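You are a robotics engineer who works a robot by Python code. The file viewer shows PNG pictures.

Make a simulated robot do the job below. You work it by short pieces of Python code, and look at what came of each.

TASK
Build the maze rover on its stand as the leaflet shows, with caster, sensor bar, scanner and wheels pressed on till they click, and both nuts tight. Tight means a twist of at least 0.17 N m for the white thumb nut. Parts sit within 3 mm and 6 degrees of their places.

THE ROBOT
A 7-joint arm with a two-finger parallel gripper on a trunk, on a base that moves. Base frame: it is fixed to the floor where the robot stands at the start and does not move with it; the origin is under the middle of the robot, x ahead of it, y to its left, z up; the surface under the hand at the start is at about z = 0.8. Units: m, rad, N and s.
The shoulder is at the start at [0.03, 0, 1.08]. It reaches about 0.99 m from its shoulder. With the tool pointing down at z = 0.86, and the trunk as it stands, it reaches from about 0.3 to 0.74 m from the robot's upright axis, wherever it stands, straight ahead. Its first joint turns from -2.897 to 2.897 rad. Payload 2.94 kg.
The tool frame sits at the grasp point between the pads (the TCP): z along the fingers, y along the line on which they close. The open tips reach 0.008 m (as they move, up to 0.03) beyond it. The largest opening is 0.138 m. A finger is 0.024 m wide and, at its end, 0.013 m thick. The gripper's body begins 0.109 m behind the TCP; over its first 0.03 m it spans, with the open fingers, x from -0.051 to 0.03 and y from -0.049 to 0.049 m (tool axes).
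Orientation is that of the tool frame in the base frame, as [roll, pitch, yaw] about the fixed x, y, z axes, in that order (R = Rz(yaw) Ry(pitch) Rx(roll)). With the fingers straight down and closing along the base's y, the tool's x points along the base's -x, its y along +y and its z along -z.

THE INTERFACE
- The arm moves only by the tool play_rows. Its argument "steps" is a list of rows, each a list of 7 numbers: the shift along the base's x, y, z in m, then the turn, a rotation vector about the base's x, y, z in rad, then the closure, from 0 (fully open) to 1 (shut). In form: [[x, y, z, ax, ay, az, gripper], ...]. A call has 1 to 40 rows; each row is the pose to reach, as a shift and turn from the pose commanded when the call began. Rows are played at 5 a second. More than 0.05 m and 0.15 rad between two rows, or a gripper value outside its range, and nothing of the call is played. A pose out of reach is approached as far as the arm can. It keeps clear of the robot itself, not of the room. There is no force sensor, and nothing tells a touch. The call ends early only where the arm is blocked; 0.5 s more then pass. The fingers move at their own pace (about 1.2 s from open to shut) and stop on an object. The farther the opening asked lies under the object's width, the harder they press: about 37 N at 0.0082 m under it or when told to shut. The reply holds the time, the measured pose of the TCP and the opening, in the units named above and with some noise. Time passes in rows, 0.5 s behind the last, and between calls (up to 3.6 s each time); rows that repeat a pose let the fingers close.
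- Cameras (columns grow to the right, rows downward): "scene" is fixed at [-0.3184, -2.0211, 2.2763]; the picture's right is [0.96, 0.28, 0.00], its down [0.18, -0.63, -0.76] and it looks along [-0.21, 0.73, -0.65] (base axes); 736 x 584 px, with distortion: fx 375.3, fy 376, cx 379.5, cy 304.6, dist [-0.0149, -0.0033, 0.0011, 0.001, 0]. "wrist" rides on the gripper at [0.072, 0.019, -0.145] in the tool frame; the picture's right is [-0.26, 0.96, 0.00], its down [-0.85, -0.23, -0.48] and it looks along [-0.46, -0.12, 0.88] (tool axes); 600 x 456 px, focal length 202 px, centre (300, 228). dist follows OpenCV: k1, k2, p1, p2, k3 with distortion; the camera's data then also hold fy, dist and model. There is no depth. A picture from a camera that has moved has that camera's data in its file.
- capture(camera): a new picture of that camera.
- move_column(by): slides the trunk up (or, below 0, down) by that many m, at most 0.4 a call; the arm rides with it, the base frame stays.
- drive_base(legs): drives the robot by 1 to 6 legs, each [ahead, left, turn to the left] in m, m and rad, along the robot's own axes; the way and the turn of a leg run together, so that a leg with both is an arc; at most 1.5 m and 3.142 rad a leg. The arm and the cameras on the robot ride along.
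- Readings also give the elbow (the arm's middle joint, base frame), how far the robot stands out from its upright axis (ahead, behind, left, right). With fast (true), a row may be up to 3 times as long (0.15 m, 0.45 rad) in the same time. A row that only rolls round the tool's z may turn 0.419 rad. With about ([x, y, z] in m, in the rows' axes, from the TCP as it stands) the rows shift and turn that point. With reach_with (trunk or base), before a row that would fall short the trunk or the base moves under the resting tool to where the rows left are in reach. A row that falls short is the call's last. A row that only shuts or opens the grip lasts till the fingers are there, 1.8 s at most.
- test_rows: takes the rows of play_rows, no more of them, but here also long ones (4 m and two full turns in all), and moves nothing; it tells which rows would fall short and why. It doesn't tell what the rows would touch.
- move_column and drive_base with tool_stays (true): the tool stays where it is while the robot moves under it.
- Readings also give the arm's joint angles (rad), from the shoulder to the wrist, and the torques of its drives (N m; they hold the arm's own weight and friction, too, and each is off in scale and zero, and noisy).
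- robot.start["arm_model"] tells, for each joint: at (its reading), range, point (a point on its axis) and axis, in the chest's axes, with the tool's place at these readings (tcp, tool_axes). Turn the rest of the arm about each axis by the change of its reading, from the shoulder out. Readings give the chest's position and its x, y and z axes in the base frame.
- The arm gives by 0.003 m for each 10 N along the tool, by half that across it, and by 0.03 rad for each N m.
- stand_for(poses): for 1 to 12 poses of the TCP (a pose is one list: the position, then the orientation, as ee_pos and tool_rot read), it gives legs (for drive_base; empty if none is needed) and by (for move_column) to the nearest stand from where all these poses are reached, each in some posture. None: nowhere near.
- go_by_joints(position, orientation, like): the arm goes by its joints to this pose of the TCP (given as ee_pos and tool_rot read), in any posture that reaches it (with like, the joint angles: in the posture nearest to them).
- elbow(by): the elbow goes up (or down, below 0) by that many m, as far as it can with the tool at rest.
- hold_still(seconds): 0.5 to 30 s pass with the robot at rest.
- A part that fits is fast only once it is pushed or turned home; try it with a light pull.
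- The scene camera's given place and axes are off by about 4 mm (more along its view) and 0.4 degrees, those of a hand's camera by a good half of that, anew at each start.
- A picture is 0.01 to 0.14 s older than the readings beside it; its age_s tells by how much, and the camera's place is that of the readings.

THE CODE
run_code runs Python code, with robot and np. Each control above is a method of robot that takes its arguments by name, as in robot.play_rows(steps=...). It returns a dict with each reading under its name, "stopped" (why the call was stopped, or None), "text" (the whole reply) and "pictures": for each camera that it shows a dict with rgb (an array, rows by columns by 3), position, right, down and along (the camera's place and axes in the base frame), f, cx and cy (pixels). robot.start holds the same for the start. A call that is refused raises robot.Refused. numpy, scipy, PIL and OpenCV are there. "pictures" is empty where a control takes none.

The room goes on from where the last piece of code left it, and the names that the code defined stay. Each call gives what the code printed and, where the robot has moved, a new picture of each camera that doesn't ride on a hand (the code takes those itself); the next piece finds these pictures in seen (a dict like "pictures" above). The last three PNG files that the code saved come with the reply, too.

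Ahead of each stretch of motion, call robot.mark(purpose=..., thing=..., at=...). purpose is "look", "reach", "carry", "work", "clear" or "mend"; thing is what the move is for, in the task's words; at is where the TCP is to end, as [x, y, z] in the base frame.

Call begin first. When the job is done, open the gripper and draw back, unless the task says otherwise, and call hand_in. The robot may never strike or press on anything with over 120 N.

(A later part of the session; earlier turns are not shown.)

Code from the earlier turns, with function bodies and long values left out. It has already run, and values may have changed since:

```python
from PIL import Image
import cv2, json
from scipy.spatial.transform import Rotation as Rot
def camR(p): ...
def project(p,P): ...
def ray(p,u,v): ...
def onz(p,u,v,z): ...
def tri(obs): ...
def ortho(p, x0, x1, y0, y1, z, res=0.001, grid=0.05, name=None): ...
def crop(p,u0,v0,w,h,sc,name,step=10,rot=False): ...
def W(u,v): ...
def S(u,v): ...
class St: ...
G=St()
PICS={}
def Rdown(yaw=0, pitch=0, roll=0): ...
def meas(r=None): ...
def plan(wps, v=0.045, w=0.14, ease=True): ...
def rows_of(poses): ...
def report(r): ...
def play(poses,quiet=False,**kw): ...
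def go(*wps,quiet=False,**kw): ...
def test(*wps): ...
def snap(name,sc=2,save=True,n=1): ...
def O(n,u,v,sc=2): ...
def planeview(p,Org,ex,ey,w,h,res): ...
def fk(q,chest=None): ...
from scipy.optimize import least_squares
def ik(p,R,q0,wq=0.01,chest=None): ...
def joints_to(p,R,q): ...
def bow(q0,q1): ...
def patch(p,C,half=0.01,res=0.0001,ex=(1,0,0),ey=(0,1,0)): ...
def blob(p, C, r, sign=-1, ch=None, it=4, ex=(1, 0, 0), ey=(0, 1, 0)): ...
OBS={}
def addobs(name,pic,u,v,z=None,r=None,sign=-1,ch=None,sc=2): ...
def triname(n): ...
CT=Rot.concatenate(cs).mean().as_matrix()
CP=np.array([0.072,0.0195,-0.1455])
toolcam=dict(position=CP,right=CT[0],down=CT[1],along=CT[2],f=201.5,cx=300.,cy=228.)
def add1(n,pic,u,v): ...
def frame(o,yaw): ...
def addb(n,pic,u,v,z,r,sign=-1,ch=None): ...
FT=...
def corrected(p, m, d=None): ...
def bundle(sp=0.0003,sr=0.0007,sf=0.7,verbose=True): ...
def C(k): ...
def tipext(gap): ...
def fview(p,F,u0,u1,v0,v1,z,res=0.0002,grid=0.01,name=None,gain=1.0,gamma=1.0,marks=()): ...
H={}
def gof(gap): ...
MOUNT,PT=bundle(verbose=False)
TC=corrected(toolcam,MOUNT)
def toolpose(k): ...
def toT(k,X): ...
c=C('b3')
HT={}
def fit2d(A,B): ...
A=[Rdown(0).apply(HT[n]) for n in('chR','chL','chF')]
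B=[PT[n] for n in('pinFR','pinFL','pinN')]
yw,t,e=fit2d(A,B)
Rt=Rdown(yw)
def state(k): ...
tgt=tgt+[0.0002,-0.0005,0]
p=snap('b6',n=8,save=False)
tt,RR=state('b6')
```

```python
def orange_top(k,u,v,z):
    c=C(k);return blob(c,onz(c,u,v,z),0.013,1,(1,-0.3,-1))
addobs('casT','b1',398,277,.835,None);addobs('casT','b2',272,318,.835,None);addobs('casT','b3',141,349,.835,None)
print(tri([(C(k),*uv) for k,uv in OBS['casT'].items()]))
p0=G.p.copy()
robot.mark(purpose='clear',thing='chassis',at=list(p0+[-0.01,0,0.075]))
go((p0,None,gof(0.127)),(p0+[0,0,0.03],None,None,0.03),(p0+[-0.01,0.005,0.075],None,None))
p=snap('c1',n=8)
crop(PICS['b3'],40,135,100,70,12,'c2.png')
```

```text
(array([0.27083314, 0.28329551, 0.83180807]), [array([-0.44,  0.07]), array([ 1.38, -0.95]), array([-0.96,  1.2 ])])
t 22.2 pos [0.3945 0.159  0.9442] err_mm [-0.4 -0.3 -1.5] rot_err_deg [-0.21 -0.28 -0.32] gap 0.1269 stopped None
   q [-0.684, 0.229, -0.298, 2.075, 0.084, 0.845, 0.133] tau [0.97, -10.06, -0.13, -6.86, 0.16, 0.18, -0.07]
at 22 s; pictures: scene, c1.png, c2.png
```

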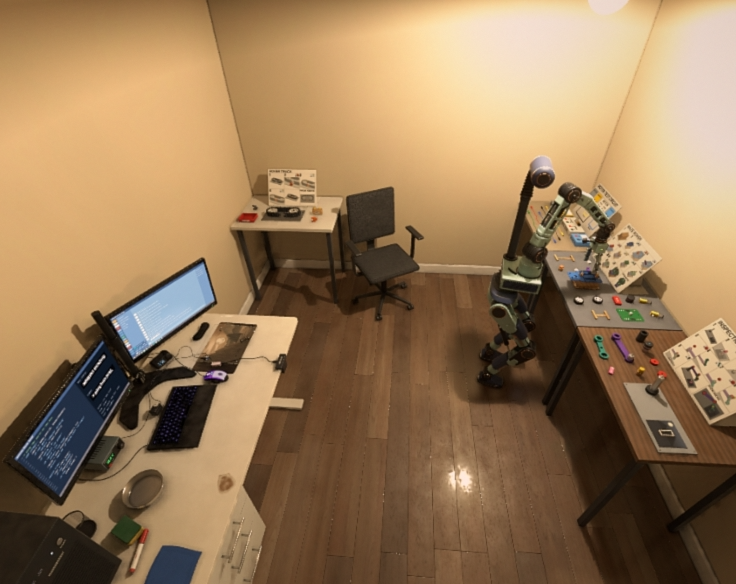

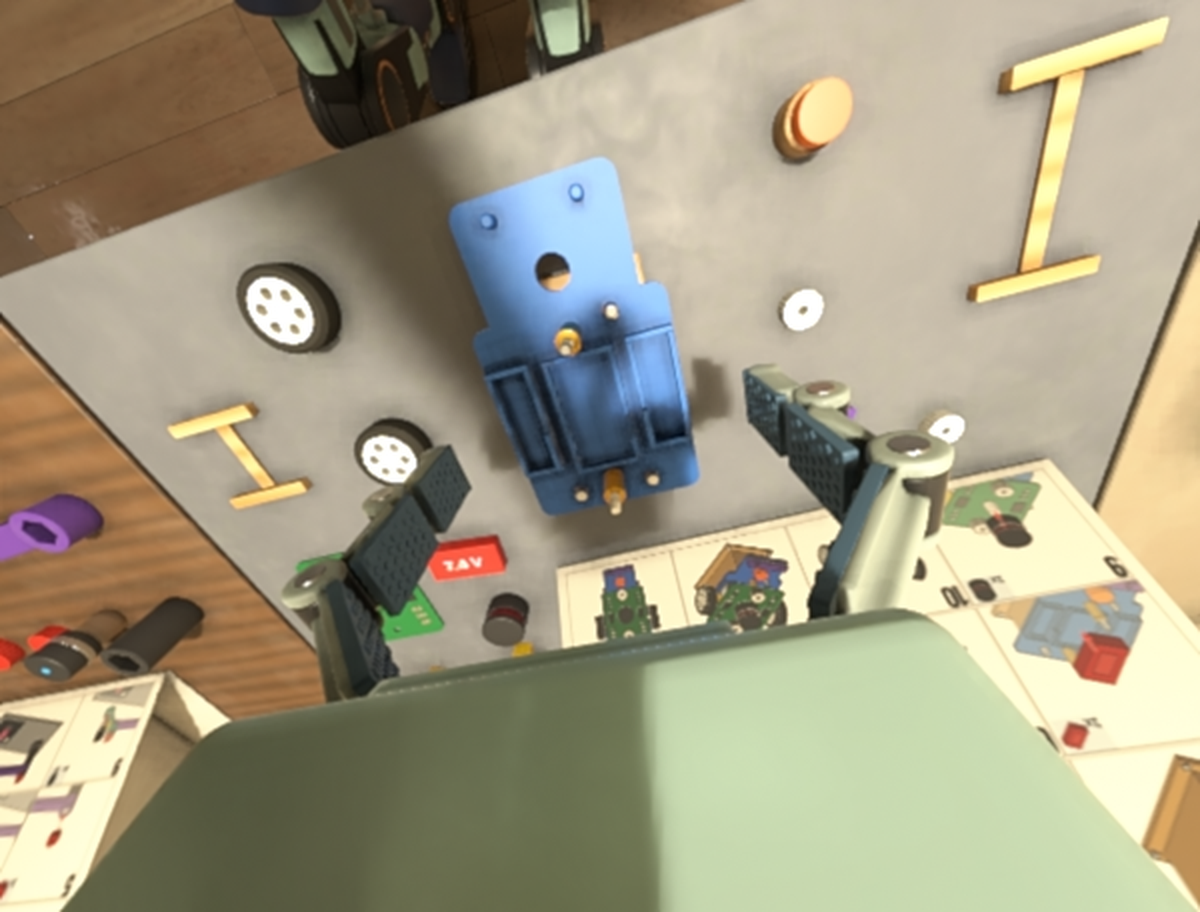

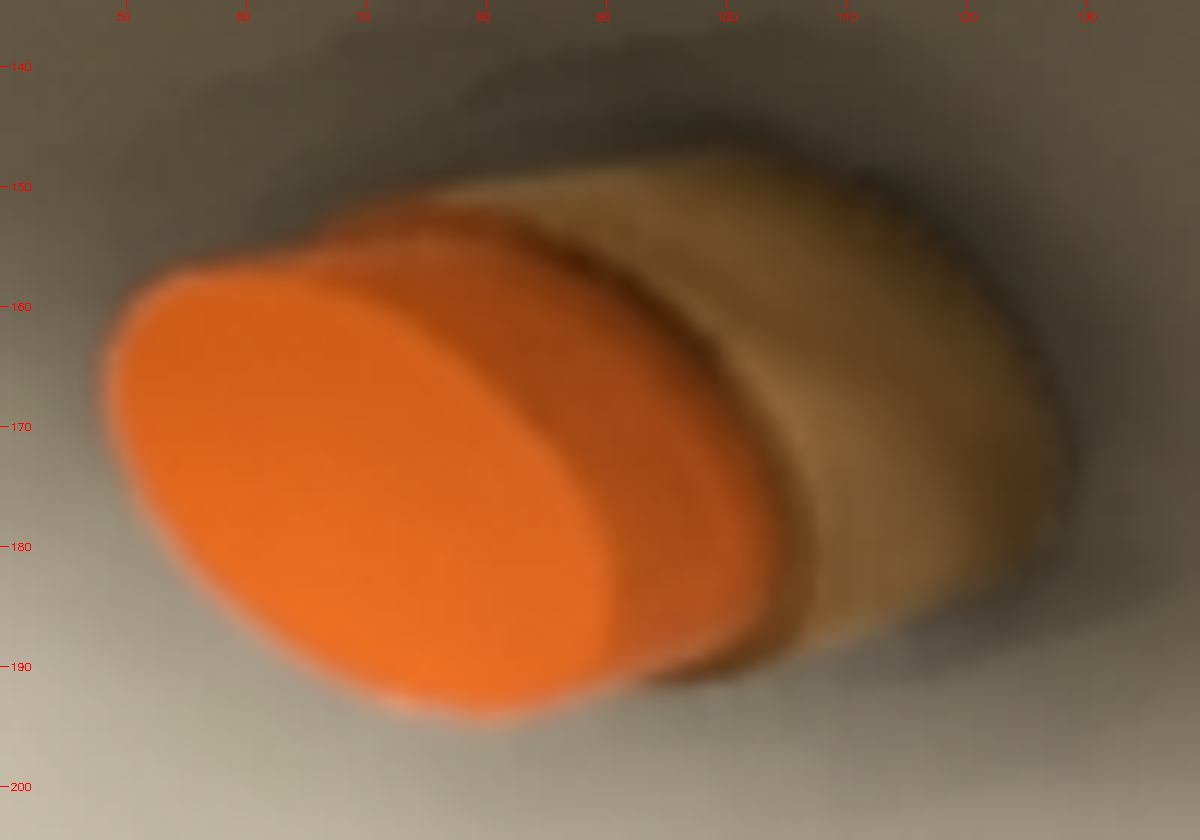

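```python
from scipy.ndimage import map_coordinates, gaussian_filter
def basis(n):
    n=np.array(n,float);n/=np.linalg.norm(n);a=np.array([1.,0,0]) if abs(n[0])<0.9 else np.array([0,1.,0])
    e1=a-n*(a@n);e1/=np.linalg.norm(e1);return e1,np.cross(n,e1)
def circ(Cc,r,n=(0,0,1),ang=None):
    e1,e2=basis(n);a=np.radians(np.arange(0,360,6) if ang is None else ang)
    return np.array(Cc)+r*(np.cos(a)[:,None]*e1+np.sin(a)[:,None]*e2)
def edgepts(c,P,P2,win=2.0,thr=6):
    # P: model points, P2: points a little outward; returns measured pixel points and normals
    uv=project(c,P);t=np.gradient(uv,axis=0);nn=np.stack([t[:,1],-t[:,0]],1);nn/=np.linalg.norm(nn,axis=1)[:,None]+1e-9
    s=np.arange(-win,win+.01,0.1);im=c['rgb'].astype(float)
    def samp(o):
        q=uv[:,None,:]+(s[None,:,None]+o)*nn[:,None,:]
        return np.stack([map_coordinates(im[...,j],[q[...,1],q[...,0]],order=3,mode='nearest') for j in range(3)],-1)
    g=np.linalg.norm(samp(0.6)-samp(-0.6),axis=-1);i=g.argmax(1);gm=g.max(1)
    ok=(gm>thr)&(i>0)&(i<len(s)-1)
    return uv+s[i][:,None]*nn,nn,ok
def fitcircle(cams,C0,r0,n=(0,0,1),angs=None,fixz=False,fixr=False,win=2.0,it=3,pr=True):
    x=np.r_[C0,r0];x0=x.copy();angs=angs or [None]*len(cams);nv=np.array(n,float)
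    for k in range(it):
        E=[edgepts(c,circ(x[:3],x[3],n,a),None,win if k<it-1 else min(win,1.2)) for c,a in zip(cams,angs)]
        def f(y):
            r=[(((project(c,circ(y[:3],y[3],n,a))-e[0])*e[1]).sum(1))[e[2]] for c,a,e in zip(cams,angs,E)]
            r.append([(y[:3]-x0[:3])@nv*(1e6 if fixz else 1),(y[3]-r0)*(1e6 if fixr else 1)])
            return np.concatenate(r)
        s=least_squares(f,x,loss='soft_l1',f_scale=0.25,x_scale=0.001);x=s.x
    if pr: print('circle',np.round(x[:3],4),'dia',round(2*x[3],4),'med px',round(np.median(abs(s.fun)),2),'n',len(s.fun))
    return x[:3],x[3]
def overlay(c,curves,name=None,sc=10,pad=12,box=None,gamma=1.0):
    uv=[project(c,P) for P in curves];al=np.concatenate(uv)
    if box is None:
        u0,v0=np.maximum(np.floor(al.min(0)-pad).astype(int),0);u1,v1=np.minimum(np.ceil(al.max(0)+pad).astype(int),[600,456])
    else: u0,v0,u1,v1=box
    a=np.array(Image.fromarray((255*(c['rgb'][v0:v1,u0:u1]/255.)**gamma).astype(np.uint8)).resize(((u1-u0)*sc,(v1-v0)*sc),Image.BICUBIC))
    cols=[(0,255,0),(255,0,255),(0,255,255),(255,255,0),(255,0,0)]
    for j,q in enumerate(uv): cv2.polylines(a,[np.round(((q-[u0,v0]+0.5)*sc-0.5)*8).astype(np.int32)],True,cols[j%5],1,cv2.LINE_AA,3)
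    for u in range((u0//10+1)*10,u1,10):
        cc=int((u-u0+0.5)*sc);cv2.line(a,(cc,0),(cc,8),(255,0,0),1);cv2.putText(a,str(u),(cc-10,20),0,0.35,(255,0,0),1)
    for v in range((v0//10+1)*10,v1,10):
        cc=int((v-v0+0.5)*sc);cv2.line(a,(0,cc),(8,cc),(255,0,0),1);cv2.putText(a,str(v),(10,cc+4),0,0.35,(255,0,0),1)
    if name: Image.fromarray(a).save(name)
    return a
def sheet(ims,name):
    h=max(i.shape[0] for i in ims);Image.fromarray(np.concatenate([np.pad(i,((0,h-i.shape[0]),(0,4),(0,0))) for i in ims],1)).save(name)
addobs('casT','c1',822,110,.835,None)
X,e=tri([(C(k),*uv) for k,uv in OBS['casT'].items()]);print(X,e)
cams=[C(k) for k in('b1','b2','b3','c1')]
CAS,rc=fitcircle(cams,X,0.012,win=2.5,it=5)
sheet([overlay(c,[circ(CAS,rc),circ(CAS-[0,0,0.012],rc),circ([CAS[0],CAS[1],0.8],0.0135)],sc=6,pad=6) for c in cams],'o.png')
for k in('b6','c1'):
    c=C(k);fitcircle([c],onz(c,*((270,126.5) if k=='b6' else (276.3,135.5)),0.8615),0.009,fixz=True)
c=C('b2');fitcircle([C('b1'),C('b2')],H['chC'],0.009)
```

```text
[0.27105668 0.28077267 0.8286827 ] [array([-1.12,  0.18]), array([ 1.27, -1.08]), array([0.29, 0.59]), array([0.48, 0.33])]
circle [0.2717 0.2813 0.8299] dia 0.0256 med px 0.3 n 196
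circle [0.3334 0.1391 0.8615] dia 0.0183 med px 0.11 n 62
circle [0.3343 0.1402 0.8615] dia 0.018 med px 0.11 n 62
circle [0.2502 0.422  0.8442] dia 0.0156 med px 0.21 n 121
at 22 s; pictures: o.png
```

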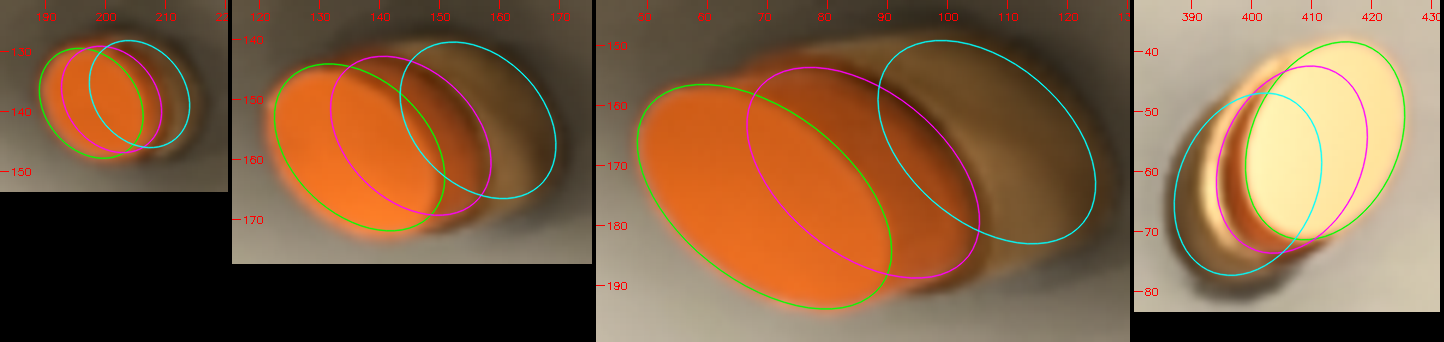

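```python
CORR={}
def fused(k):
    p=dict(PICS[k])
    if 'tcp' in p and not p.get('nofuse'):
        U,_,Vt=np.linalg.svd(camR(p));Rc=Rot.from_matrix((U@Vt).T@CT);t=p['position']-Rc.apply(CP)
        R=Rot.concatenate([Rc,p['R']]).mean();t=(t+p['tcp'])/2
        M=CT@R.as_matrix().T
        p.update(position=t+R.apply(CP),right=M[0],down=M[1],along=M[2])
    return p
def C(k): return corrected(fused(k),MOUNT,CORR.get(k))
def toolpose(k):
    c=C(k);Rt=camR(c).T@camR(TC);return c['position']-Rt@TC['position'],Rot.from_matrix(Rt)
ph=np.r_[CAS[:2],0.878]
robot.mark(purpose='reach',thing='caster',at=[CAS[0],CAS[1],0.85])
go((np.r_[ph[:2]+[0.02,-0.02],0.925],Rdown(12),gof(0.07)),(ph,None,gof(0.046),0.03))
p=snap('d1',n=8);state('d1')
c=C('d1');X,r_=fitcircle([c],CAS,rc,fixz=True,win=3,it=5)
overlay(c,[circ(X,r_)],'o.png',sc=6,pad=50);
```

```text
t 23.9 pos [0.2742 0.2836 0.8756] err_mm [ 2.5  2.3 -2.4] rot_err_deg [-0.07 -0.13 -0.05] gap 0.0459 stopped None
   q [-1.019, 0.311, -0.173, 2.213, 0.084, 0.625, 0.579] tau [0.57, -10.87, 0.13, -5.06, 0.12, 0.02, -0.06]
d1 tool [0.2735 0.2831 0.8761] vs cmd mm [ 1.82  1.83 -1.88] deg [-0.08 -0.12 -0.01]
circle [0.2723 0.2807 0.8299] dia 0.026 med px 0.08 n 60
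at 24 s; pictures: scene, d1.png, o.png
```

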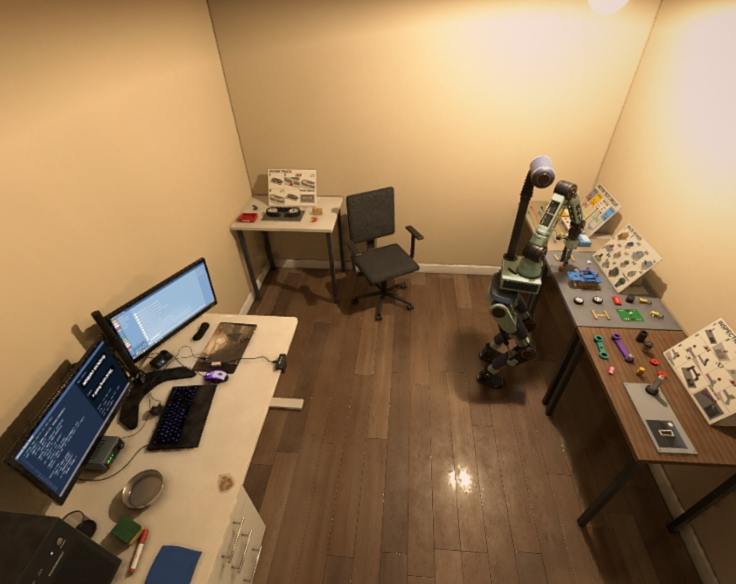

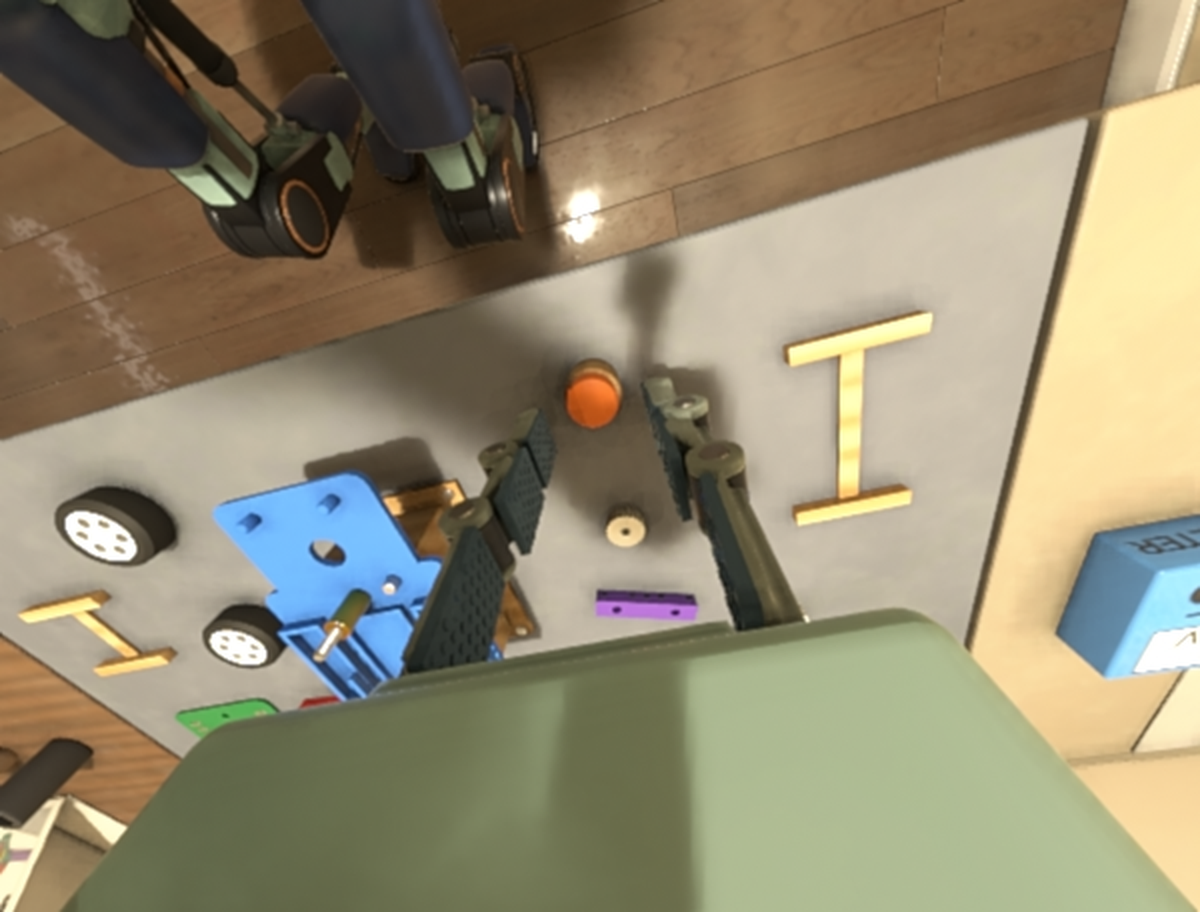

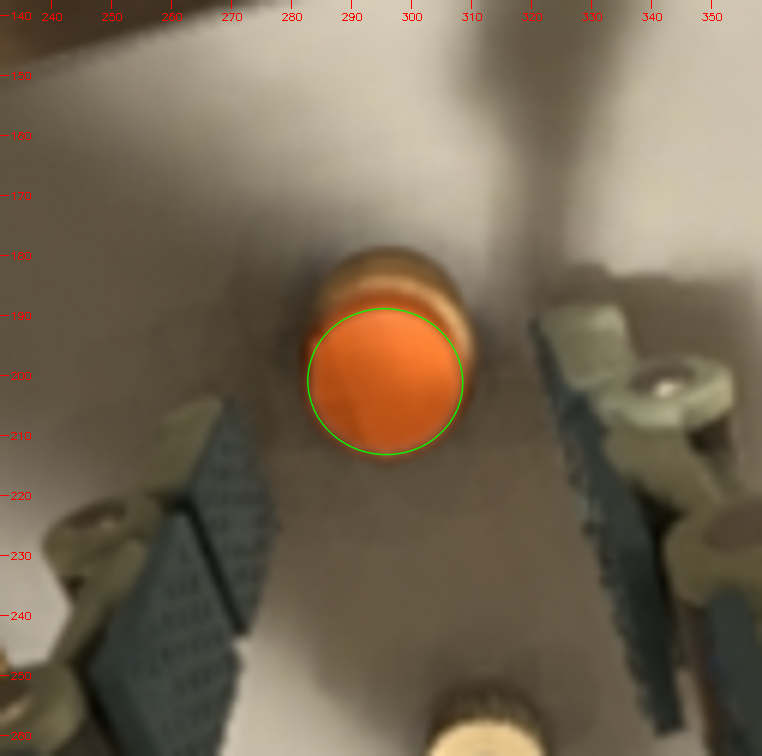

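```python
for u,v,y in [(269.5,203,-.023),(278,224,-.023),(320,190,.023)]:
    d=ray(TC,u,v);print(np.round(TC['position']+d*(y-TC['position'][1])/d[1],4),tipext(.046))
def flow(wps,v=0.045,w=0.135,vend=0.003,acc=0.016,v0=0.02,blend=0.02):
    # one flowing path through waypoints (pos,R,g[,vmax]); rounded corners, eased ends
    P=[G.p];Rs=[G.R];Gs=[G.g];V=[]
    for wp in wps:
        P.append(np.array(wp[0],float) if wp[0] is not None else P[-1]);Rs.append(wp[1] if wp[1] is not None else Rs[-1])
        Gs.append(wp[2] if len(wp)>2 and wp[2] is not None else Gs[-1]);V.append(wp[3] if len(wp)>3 else v)
    L=[max(np.linalg.norm(P[i+1]-P[i]),(Rs[i+1]*Rs[i].inv()).magnitude()*v/w,1e-6) for i in range(len(V))]
    S=np.r_[0,np.cumsum(L)];ds=0.0002;s=np.linspace(0,S[-1],max(3,int(S[-1]/ds)));ds=s[1]-s[0]
    seg=np.clip(np.searchsorted(S,s,side='right')-1,0,len(V)-1);vm=np.array(V)[seg].astype(float);vm[0]=min(vm[0],v0);vm[-1]=min(vm[-1],vend)
    for i in range(1,len(s)): vm[i]=min(vm[i],np.sqrt(vm[i-1]**2+2*acc*ds))
    for i in range(len(s)-2,-1,-1): vm[i]=min(vm[i],np.sqrt(vm[i+1]**2+2*acc*ds))
    T=np.r_[0,np.cumsum(ds/((vm[1:]+vm[:-1])/2))];n=max(1,int(np.ceil(T[-1])));out=[]
    def at(x):
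        i=int(np.clip(np.searchsorted(S,x,side='right')-1,0,len(V)-1));t=np.clip((x-S[i])/L[i],0,1)
        return P[i]+(P[i+1]-P[i])*t,Rot.from_rotvec((Rs[i+1]*Rs[i].inv()).as_rotvec()*t)*Rs[i],Gs[i]+(Gs[i+1]-Gs[i])*t
    for x in np.interp(np.arange(1,n+1)*T[-1]/n,T,s): out.append(at(x))
    return out
def mv(*wps,grip=None,quiet=False,**kw):
    ps=flow(list(wps),**kw)
    if grip is not None: ps.append((ps[-1][0],ps[-1][1],grip))
    return play(ps,quiet=quiet)
def grip(g,quiet=False): return play([(G.p,G.R,g)],quiet=quiet)
pg=np.array([0.2720,0.2808,0.8505])
mv((pg,None,None,0.015),grip=gof(0.016))
p=snap('d2',n=8,save=False);state('d2')
c=C('d2');X,r_=fitcircle([c],CAS,0.013,fixz=True,win=3,it=5,angs=[np.r_[-40:60:5]+12])
overlay(c,[circ(X,r_)],'o.png',sc=8,pad=40);
```

```text
[ 0.0137 -0.023   0.0263] 0.028648911924301537
[-0.0101 -0.023   0.0294] 0.028648911924301537
[ 0.0351  0.023  -0.0376] 0.028648911924301537
t 25.5 pos [0.2735 0.2817 0.8503] err_mm [ 1.5  0.9 -0.2] rot_err_deg [-0.09 -0.02 -0.05] gap 0.026 stopped None
   q [-1.0, 0.372, -0.157, 2.227, 0.106, 0.55, 0.555] tau [0.55, -11.62, -0.36, -4.78, 0.09, 0.06, 0.01]
d2 tool [0.2733 0.2818 0.8504] vs cmd mm [ 1.29  0.96 -0.07] deg [-0.09  0.01 -0.04]
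circle [0.2728 0.2818 0.8299] dia 0.0247 med px 0.11 n 22
at 26 s; pictures: scene, o.png
```

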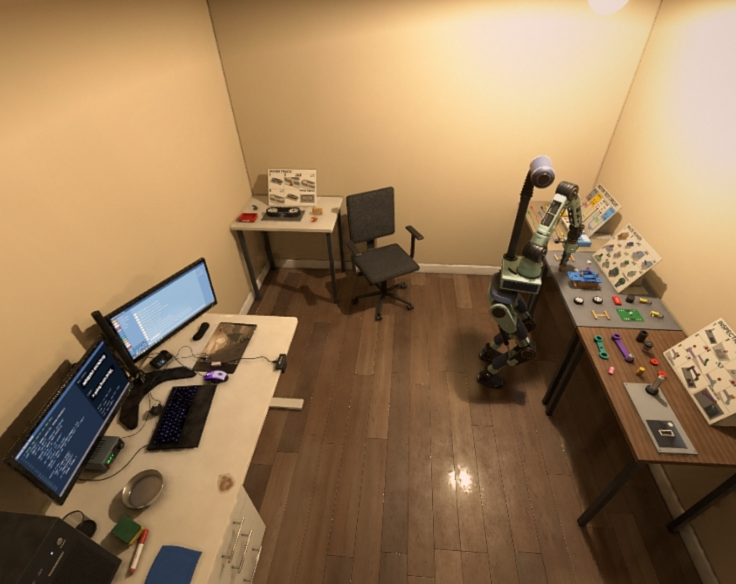

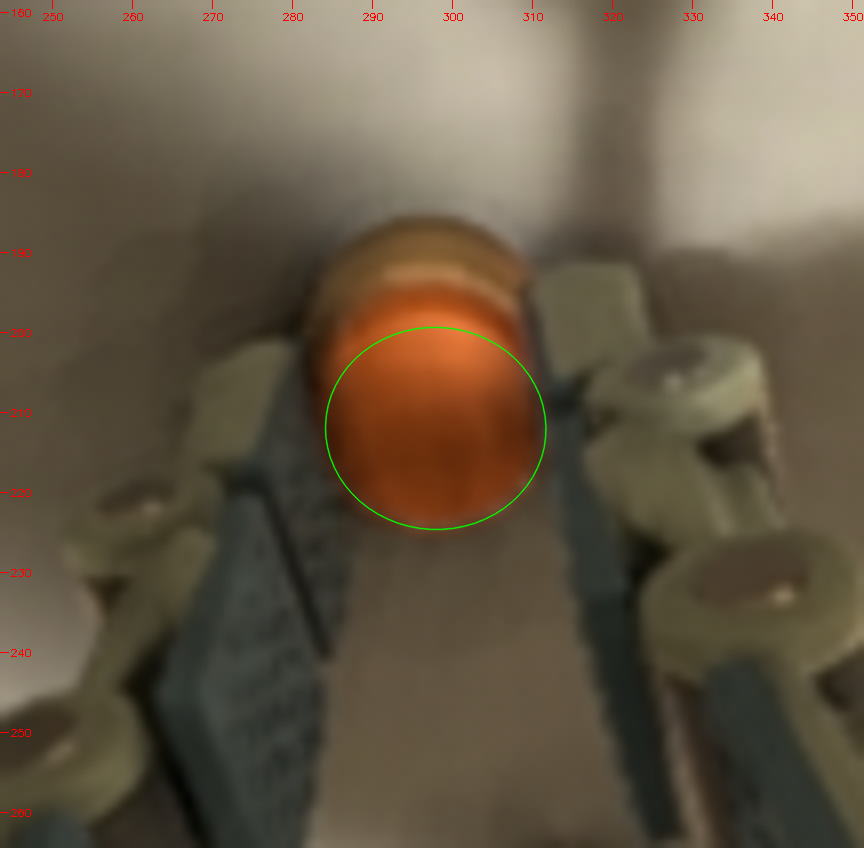

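```python
HOLE=np.array([0.3339,0.1397,0.8615])
robot.mark(purpose='carry',thing='caster',at=[HOLE[0],HOLE[1],0.894])
p0=G.p.copy()
mv((p0+[0.0008,0.0006,0.028],None,None,0.015),(p0+[0.008,-0.02,0.07],None),(np.r_[HOLE[:2]+[-0.008,0.03],0.938],None),(np.r_[HOLE[:2],0.922],None,None,0.015))
p=snap('d3',n=8);state('d3')
c=C('d3');overlay(c,[circ(HOLE,0.009)],'o.png',sc=8,pad=45,gamma=0.7);
```

```text
t 27.9 pos [0.3346 0.1373 0.9219] err_mm [ 0.7 -2.4 -0.1] rot_err_deg [-0.09 -0.02 -0.05] gap 0.026 stopped None
   q [-0.73, 0.126, -0.318, 2.299, 0.058, 0.726, 0.164] tau [0.2, -8.56, -0.26, -5.49, -0.03, 0.07, 0.04]
d3 tool [0.3352 0.1382 0.9213] vs cmd mm [ 1.25 -1.5  -0.74] deg [-0.04  0.02 -0.08]
at 28 s; pictures: scene, d3.png, o.png
```

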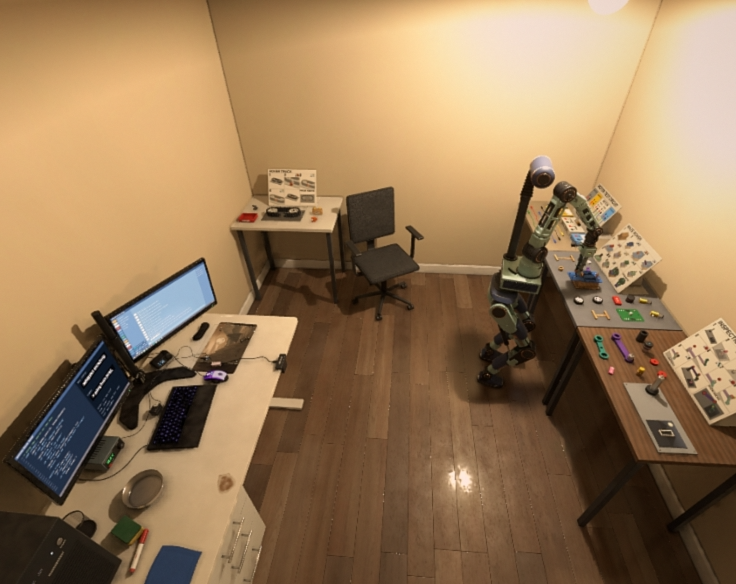

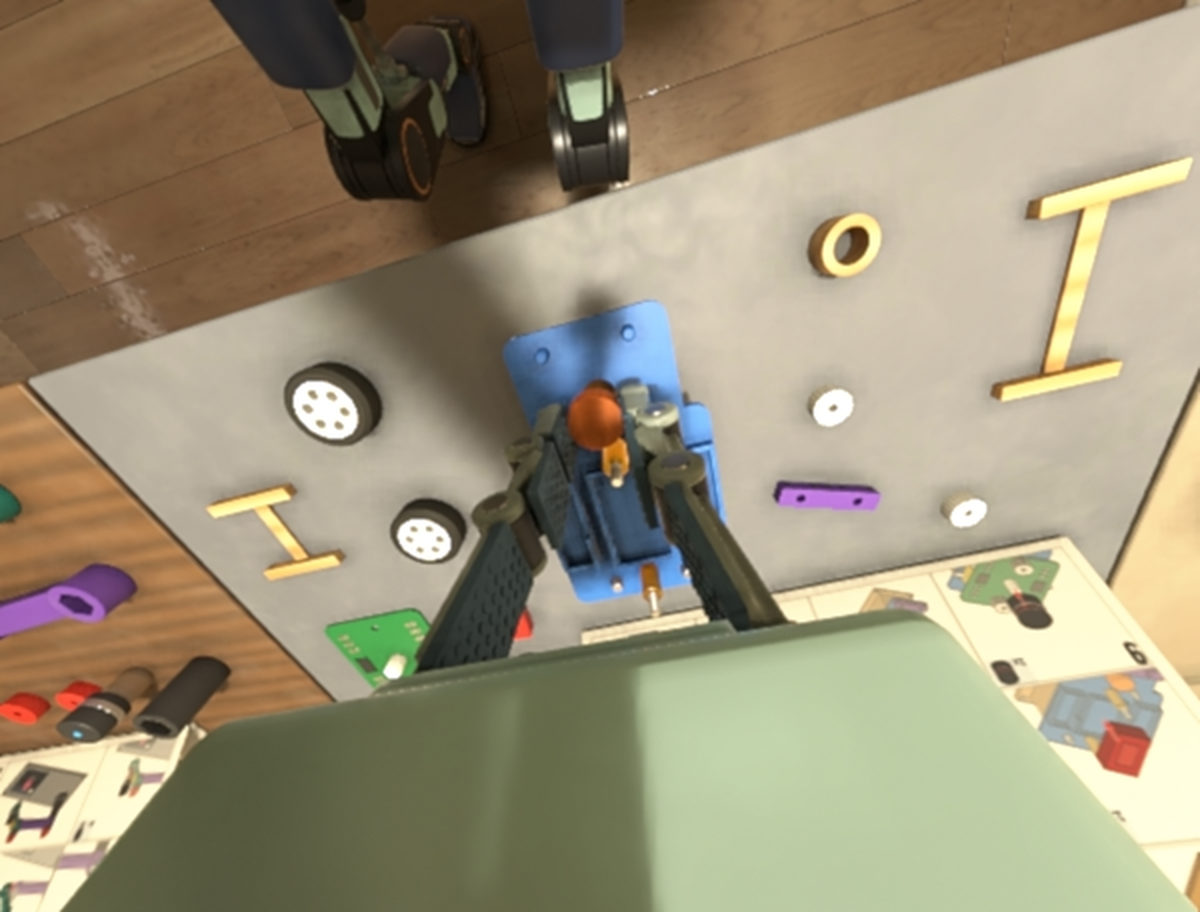

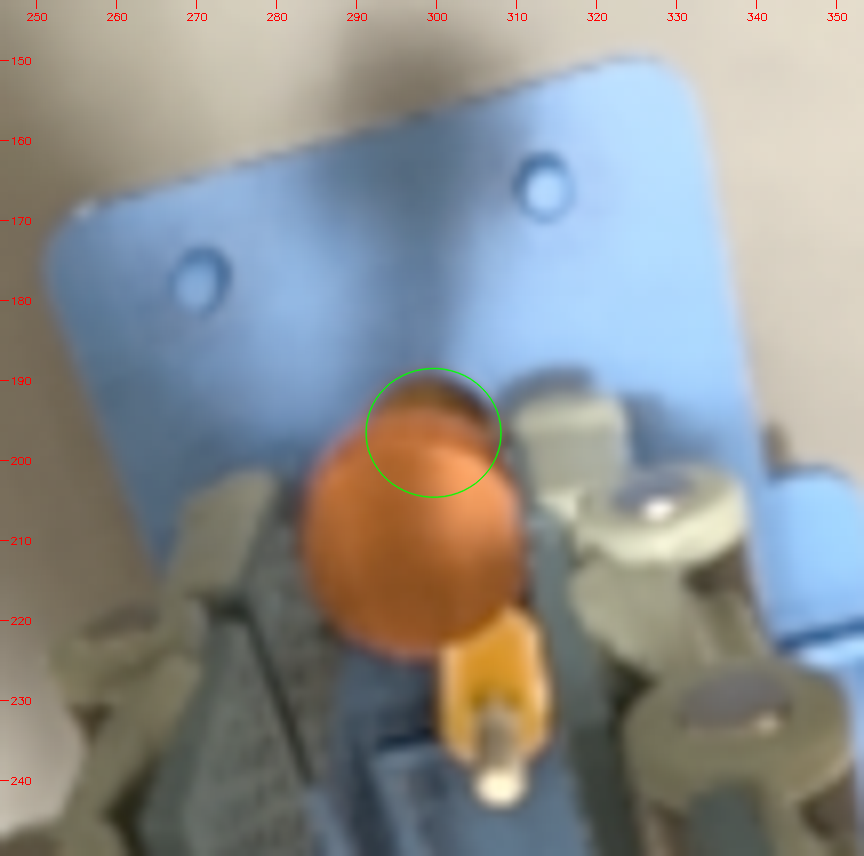

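```python
c=C('d3');tt,RR=toolpose('d3')
Xh,_=fitcircle([c],HOLE+[0.0007,-0.0007,0],0.009,fixz=True,fixr=True,angs=[np.r_[140:245:5]],win=1.5)
zt=tt[2]-0.0205
Xc,_=fitcircle([c],np.r_[tt[:2],zt],0.013,fixz=True,fixr=True,angs=[np.r_[-80:-10:5]],win=2)
Xb,_=fitcircle([c],np.r_[tt[:2],zt-0.0117],0.013,fixz=True,fixr=True,angs=[np.r_[150:270:5]],win=2)
print('tool',tt,'caster in tool',toT('d3',Xc),toT('d3',Xb))
overlay(c,[circ(Xh,0.009),circ(Xc,0.013),circ(Xb,0.013)],'o.png',sc=12,pad=15,gamma=0.7)
crop(PICS['d1'],100,228,130,115,8,'c1.png');crop(PICS['c1'],215,70,145,195,6,'c2.png')
```

```text
circle [0.3347 0.1394 0.8615] dia 0.018 med px 0.01 n 23
circle [0.3342 0.1384 0.9008] dia 0.026 med px 0.09 n 16
circle [0.334  0.1382 0.8891] dia 0.026 med px 0.13 n 24
tool [0.33515211 0.13819911 0.92125624] caster in tool [0.00085652 0.00042842 0.02050024] [0.00108578 0.00021249 0.03220048]
at 28 s; pictures: o.png, c1.png, c2.png
```

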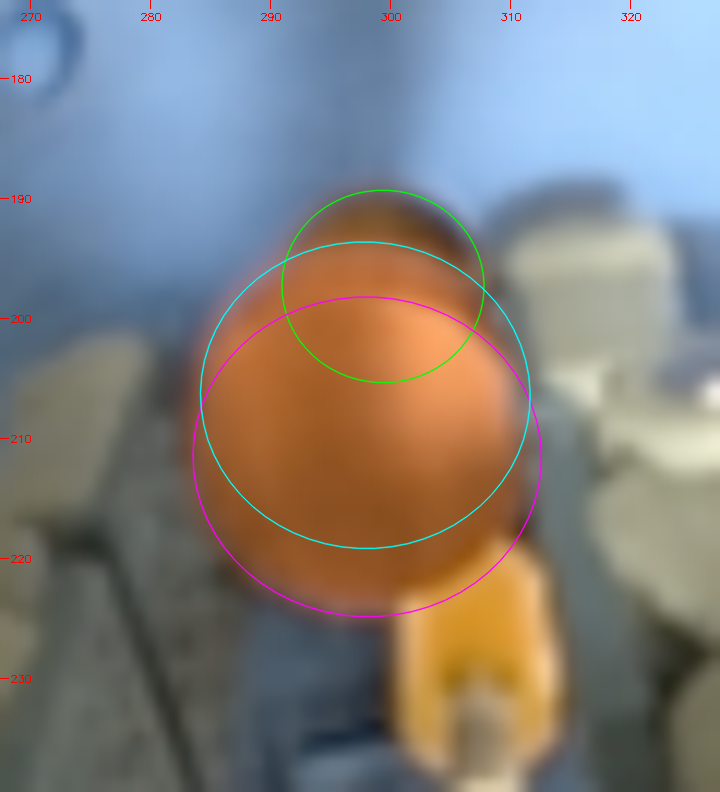

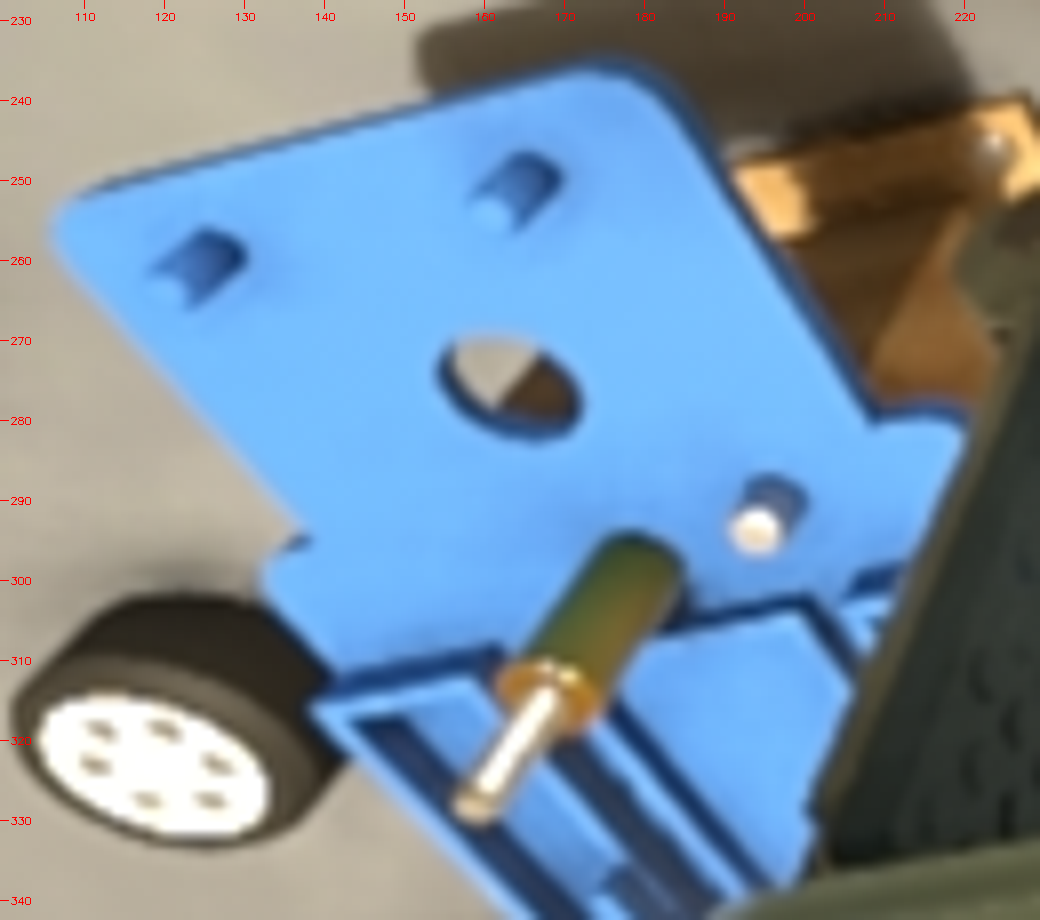

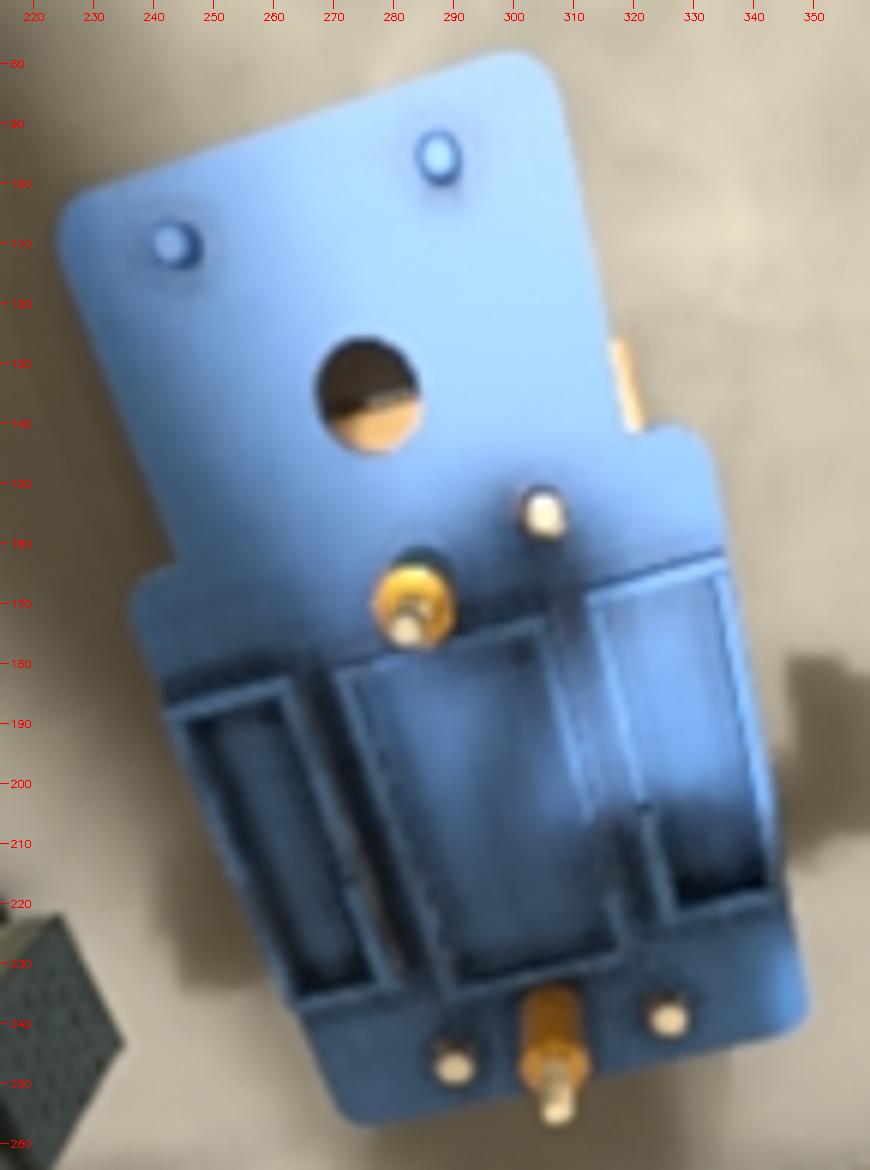

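```python
for n,d in {'pegR':{'c1':(243,110.3),'d1':(120.8,263.3),'d3':(270.2,178.7),'b6':(217.3,86)},'pegL':{'c1':(287.5,95),'d1':(161.3,254),'d3':(313.7,166.2),'b6':(287.6,61.5)},
            'postF':{'c1':(282.3,174.3),'d1':(159,328.3),'d3':(307.8,241),'b6':(279.8,186)},'postR':{'c1':(307.3,254.3),'b6':(315,296.5),'d3':(327.3,305.5)},
            'pinN':{'c1':(305.2,155.2),'d1':(193.9,293.8),'b6':(312.8,156)},'pinFR':{'c1':(290.2,247.6),'b6':(291.3,280.2),'d3':(308.3,292.7)},'pinFL':{'c1':(326,239.2),'b6':(339.7,270.2)}}.items():
    for k,uv in d.items(): add1(n,k,*uv)
def jac(q):
    p0,R0,_=fk(q);J=np.zeros((6,7))
    for i in range(7):
        d=np.zeros(7);d[i]=1e-5;p1,R1,_=fk(np.array(q)+d);J[:3,i]=(p1-p0)/1e-5;J[3:,i]=(R1*R0.inv()).as_rotvec()/1e-5
    return J
def force(ref,r=None):
    r=r or G.last;dt=np.array(r['joint torques'])-np.array(ref['joint torques']);J=jac(r['joint angles'])
    wt=1/np.array([.5,.6,.5,.4,.12,.12,.06])
    F=np.linalg.lstsq(J[:3].T*wt[:,None],dt*wt,rcond=None)[0];return np.round(F,1)
REF=G.last
xy=G.p[:2]+[0.0009,0.0009]
robot.mark(purpose='work',thing='caster',at=[xy[0],xy[1],0.894])
mv((np.r_[xy,0.914],None,None,0.006),(np.r_[xy,0.8937],None,None,0.006),vend=0.002)
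print('force',force(REF))
p=snap('d4',n=8,save=False);state('d4')
crop(p,220,120,160,200,6,'c1.png')
```

```text
t 29.2 pos [0.3345 0.1411 0.8943] err_mm [-0.3  0.5  0.6] rot_err_deg [-0.11  0.09 -0.11] gap 0.026 stopped None
   q [-0.716, 0.194, -0.304, 2.32, 0.094, 0.641, 0.134] tau [0.81, -8.74, 0.07, -5.02, 0.11, -0.02, -0.06]
force [ 0.   0.5 -1.2]
d4 tool [0.3348 0.1412 0.8945] vs cmd mm [-0.02  0.58  0.77] deg [-0.11  0.07 -0.09]
at 29 s; pictures: scene, c1.png
```

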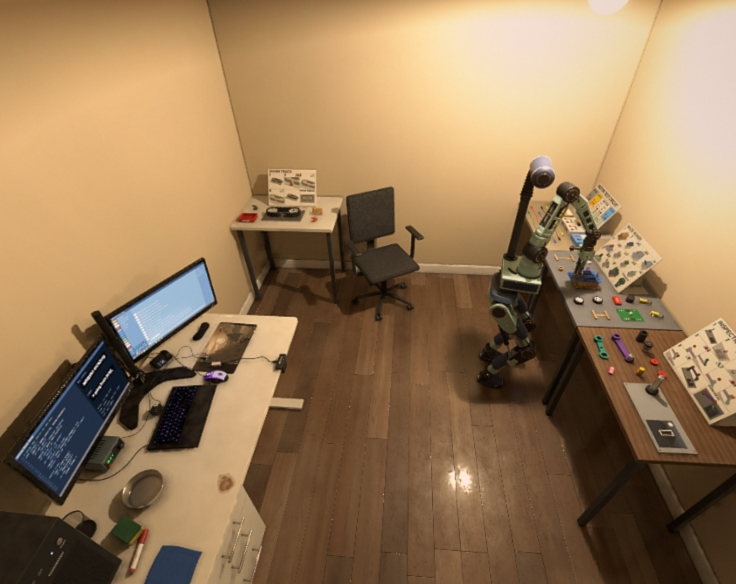

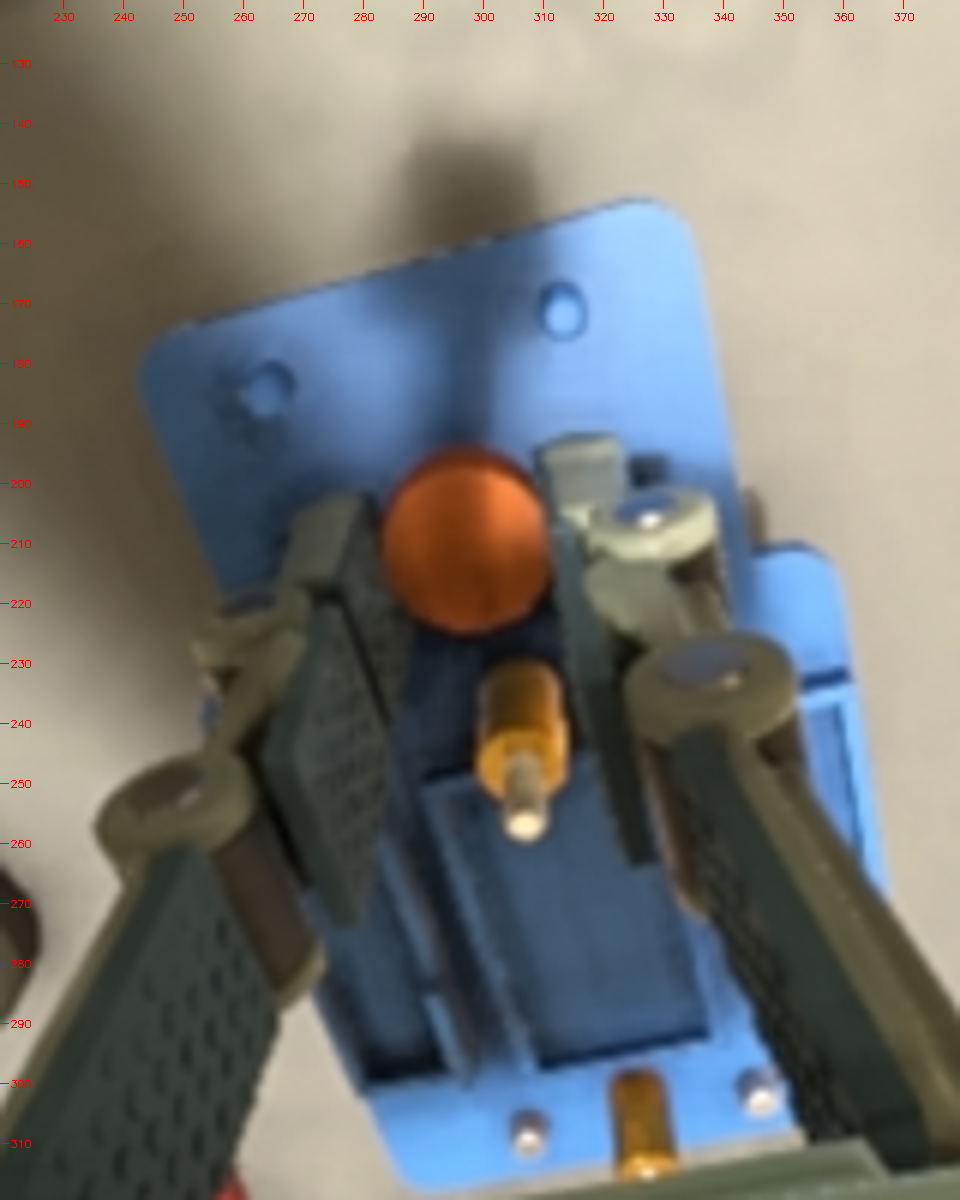

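```python
for k,u,v in [('c1',803,310),('d1',626,531),('d3',833,407)]: addobs('nutA',k,u,v,.811,.003,-1)
for k,u,v in [('c1',946,428),('d3',967,512)]: addobs('nutB',k,u,v,.811,.003,-1)
for k,u,v in [('d1',617,609),('d3',801,497)]: addobs('bar1',k,u,v,.81,.003,-1)
for k,u,v in [('d1',676,612),('d3',857,501)]: addobs('bar2',k,u,v,.81,.003,-1)
for k,u,v in [('c1',280,311),('d1',101,538),('d3',326,410)]: addobs('whA',k,u,v,.82,.02,1)
for k,u,v in [('d1',238,647),('d3',424,539)]: addobs('whB',k,u,v,.82,.02,1)
for n in('chC','chF','chL','casT'): OBS.pop(n,None)
from scipy.sparse import lil_matrix
def bundle(sp=0.0005,sr=0.0007,sf=0.7,verbose=False):
    global MOUNT,TC,PT
    names=[n for n in OBS if len(OBS[n])>1];pk=sorted({k for n in names for k in OBS[n]})
    FU={k:fused(k) for k in pk}
    X0=np.array([tri([(C(k),*uv) for k,uv in OBS[n].items()])[0] for n in names])
    ID={k:[i for i,n in enumerate(names) if k in OBS[n]] for k in pk};UV={k:np.array([OBS[names[i]][k] for i in ID[k]]) for k in pk}
    nk=len(pk)
    def f(x):
        m=x[:6];D=x[6:6+6*nk].reshape(-1,6);X=x[6+6*nk:].reshape(-1,3)
        res=[m[:3]/0.002,m[3:]/0.004,(D/np.r_[[sp]*3,[sr]*3]).ravel()]
        for j,k in enumerate(pk): res.append(((project(corrected(FU[k],m,D[j]),X[ID[k]])-UV[k])/0.3).ravel())
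        c=corrected(toolcam,m)
        for uv,P in FT: res.append((project(c,P)-uv)/sf)
        return np.concatenate(res)
    x0=np.r_[MOUNT,np.concatenate([CORR.get(k,np.zeros(6)) for k in pk]),X0.ravel()]
    s=least_squares(f,x0,x_scale=0.001,loss='soft_l1',f_scale=2,max_nfev=12)
    MOUNT=s.x[:6];D=s.x[6:6+6*nk].reshape(-1,6);X=s.x[6+6*nk:].reshape(-1,3)
    for j,k in enumerate(pk):
        CORR[k]=D[j]
        if verbose: print(k,np.round(D[j]*1000,2))
    TC=corrected(toolcam,MOUNT);PT=dict(zip(names,X))
    print('mount mm',np.round(MOUNT[:3]*1000,2),'deg',np.round(np.degrees(MOUNT[3:]),3),'rms',round(np.sqrt(np.mean(s.fun**2)),2),'cam',np.round(TC['position'],4))
bundle(verbose=True)
for n in PT: print(n,np.round(PT[n],4),max(round(float(np.linalg.norm(project(C(k),PT[n])-uv)),2) for k,uv in OBS[n].items()))
c=C('d4')
for n,uv in dict(pegR=(263.3,185.7),pegL=(313.2,172),postF=(307,256.7),pinFR=(307.5,309),pinFL=(346.4,302.5)).items(): print(n,np.round(uv-project(c,PT[n]),2))
```

```text
a1 [-0.42  0.3   0.04 -0.26 -0.29  0.  ]
a2 [-0.5  -0.41  0.03 -0.18  0.77  0.06]
b1 [ 0.17 -0.72  0.47  0.41  0.73 -0.14]
b2 [ 0.16  0.71 -0.33  0.09 -0.26 -0.02]
b3 [-0.33 -0.12 -0.13 -0.11  0.06 -0.16]
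b4 [ 0.42 -0.59 -0.31 -0.24 -0.77  0.52]
b6 [ 1.21  0.04 -0.11  0.1  -0.04 -0.06]
c1 [ 0.1   0.13 -0.08 -0.02 -0.53  0.4 ]
d1 [-0.46  0.07 -0.03 -0.18  0.32  0.04]
d3 [-0.33  0.42  0.28  0.2  -0.11 -0.23]
w0 [ 0.31  0.1   0.18  0.27  0.27 -0.31]
mount mm [2.31 0.21 0.47] deg [-0.097  0.075  0.13 ] rms 0.61 cam [ 0.071   0.0216 -0.1452]
nutA [0.3702 0.2959 0.8102] 0.11
nutB [0.4643 0.4194 0.8106] 0.33
bar1 [0.4436 0.2874 0.8103] 0.13
bar2 [0.4487 0.3311 0.8103] 0.12
chR [0.3847 0.4237 0.8116] 0.23
whA [ 0.3501 -0.0422  0.819 ] 0.4
whB [ 0.4614 -0.0061  0.819 ] 0.35
tc1 [ 0.3282 -0.257   0.8017] 0.5
stTopNR [0.3584 0.1115 0.857 ] 0.6
stTopNL [0.3445 0.178  0.8564] 0.38
stTopFR [0.4802 0.1367 0.8557] 0.27
stTopFL [0.4652 0.203  0.8574] 0.09
pinN [0.3542 0.1688 0.8679] 0.38
pinFR [0.4686 0.1441 0.8681] 0.73
pinFL [0.4586 0.191  0.8683] 0.44
scNR [0.3546 0.1028 0.8045] 0.41
scNL [0.338  0.1831 0.8045] 0.12
bdN [ 0.5807 -0.094   0.8012] 0.32
bdF [ 0.6748 -0.074   0.8016] 0.32
lfBR [0.5936 0.1082 0.8082] 0.05
pegR [0.3102 0.1123 0.8695] 0.4
pegL [0.3011 0.1555 0.8698] 0.35
postF [0.3651 0.1467 0.8997] 0.67
postR [0.4596 0.166  0.898 ] 0.39
pegR [ 0.33 -0.98]
pegL [ 0.52 -1.27]
postF [ 0.8  -0.68]
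pinFR [ 0.47 -0.86]
pinFL [ 0.89 -0.43]
at 29 s; pictures: none, as the robot has not moved
```

```python
xy=G.p[:2]+[0.0002,-0.0004]
mv((np.r_[xy,0.8895],None,None,0.003),vend=0.002);print('force',force(REF))
p=snap('d5',n=6,save=False);state('d5');crop(p,220,120,160,200,5,'c1.png')
def chk(k,d,sc=1):
    c=C(k)
    for n,(r,sg) in d.items():
        X=blob(c,PT[n],r,sg);print(n,'px',np.round(project(c,X)-project(c,PT[n]),2),'mm',np.round((X-PT[n])[:2]*1000,2))
chk('d5',dict(postF=(.0025,1),pinFR=(.0025,1),pinFL=(.0025,1),pegL=(.002,1),nutA=(.003,-1)))
```

```text
t 29.9 pos [0.3345 0.1399 0.8933] err_mm [-0.5 -0.3  3.8] rot_err_deg [-0.01 -0.12 -0.05] gap 0.026 stopped None
   q [-0.712, 0.197, -0.302, 2.32, 0.099, 0.634, 0.129] tau [0.77, -6.24, -0.78, -4.52, -0.27, -0.58, -0.05]
force [ 2.7 -0.6 -8.7]
d5 tool [0.3353 0.1402 0.8928] vs cmd mm [ 0.27 -0.04  3.26] deg [ 0.01 -0.07 -0.05]
postF px [-0.44 -1.26] mm [-1.33 -0.32]
pinFR px [ 0.12 -0.27] mm [-0.47  0.17]
pinFL px [ 0.41 -0.08] mm [-0.11  0.48]
pegL px [-0.3  -1.32] mm [-1.09 -0.23]
nutA px [-0.42 -0.  ] mm [-0.03 -0.52]
at 30 s; pictures: scene, c1.png
```

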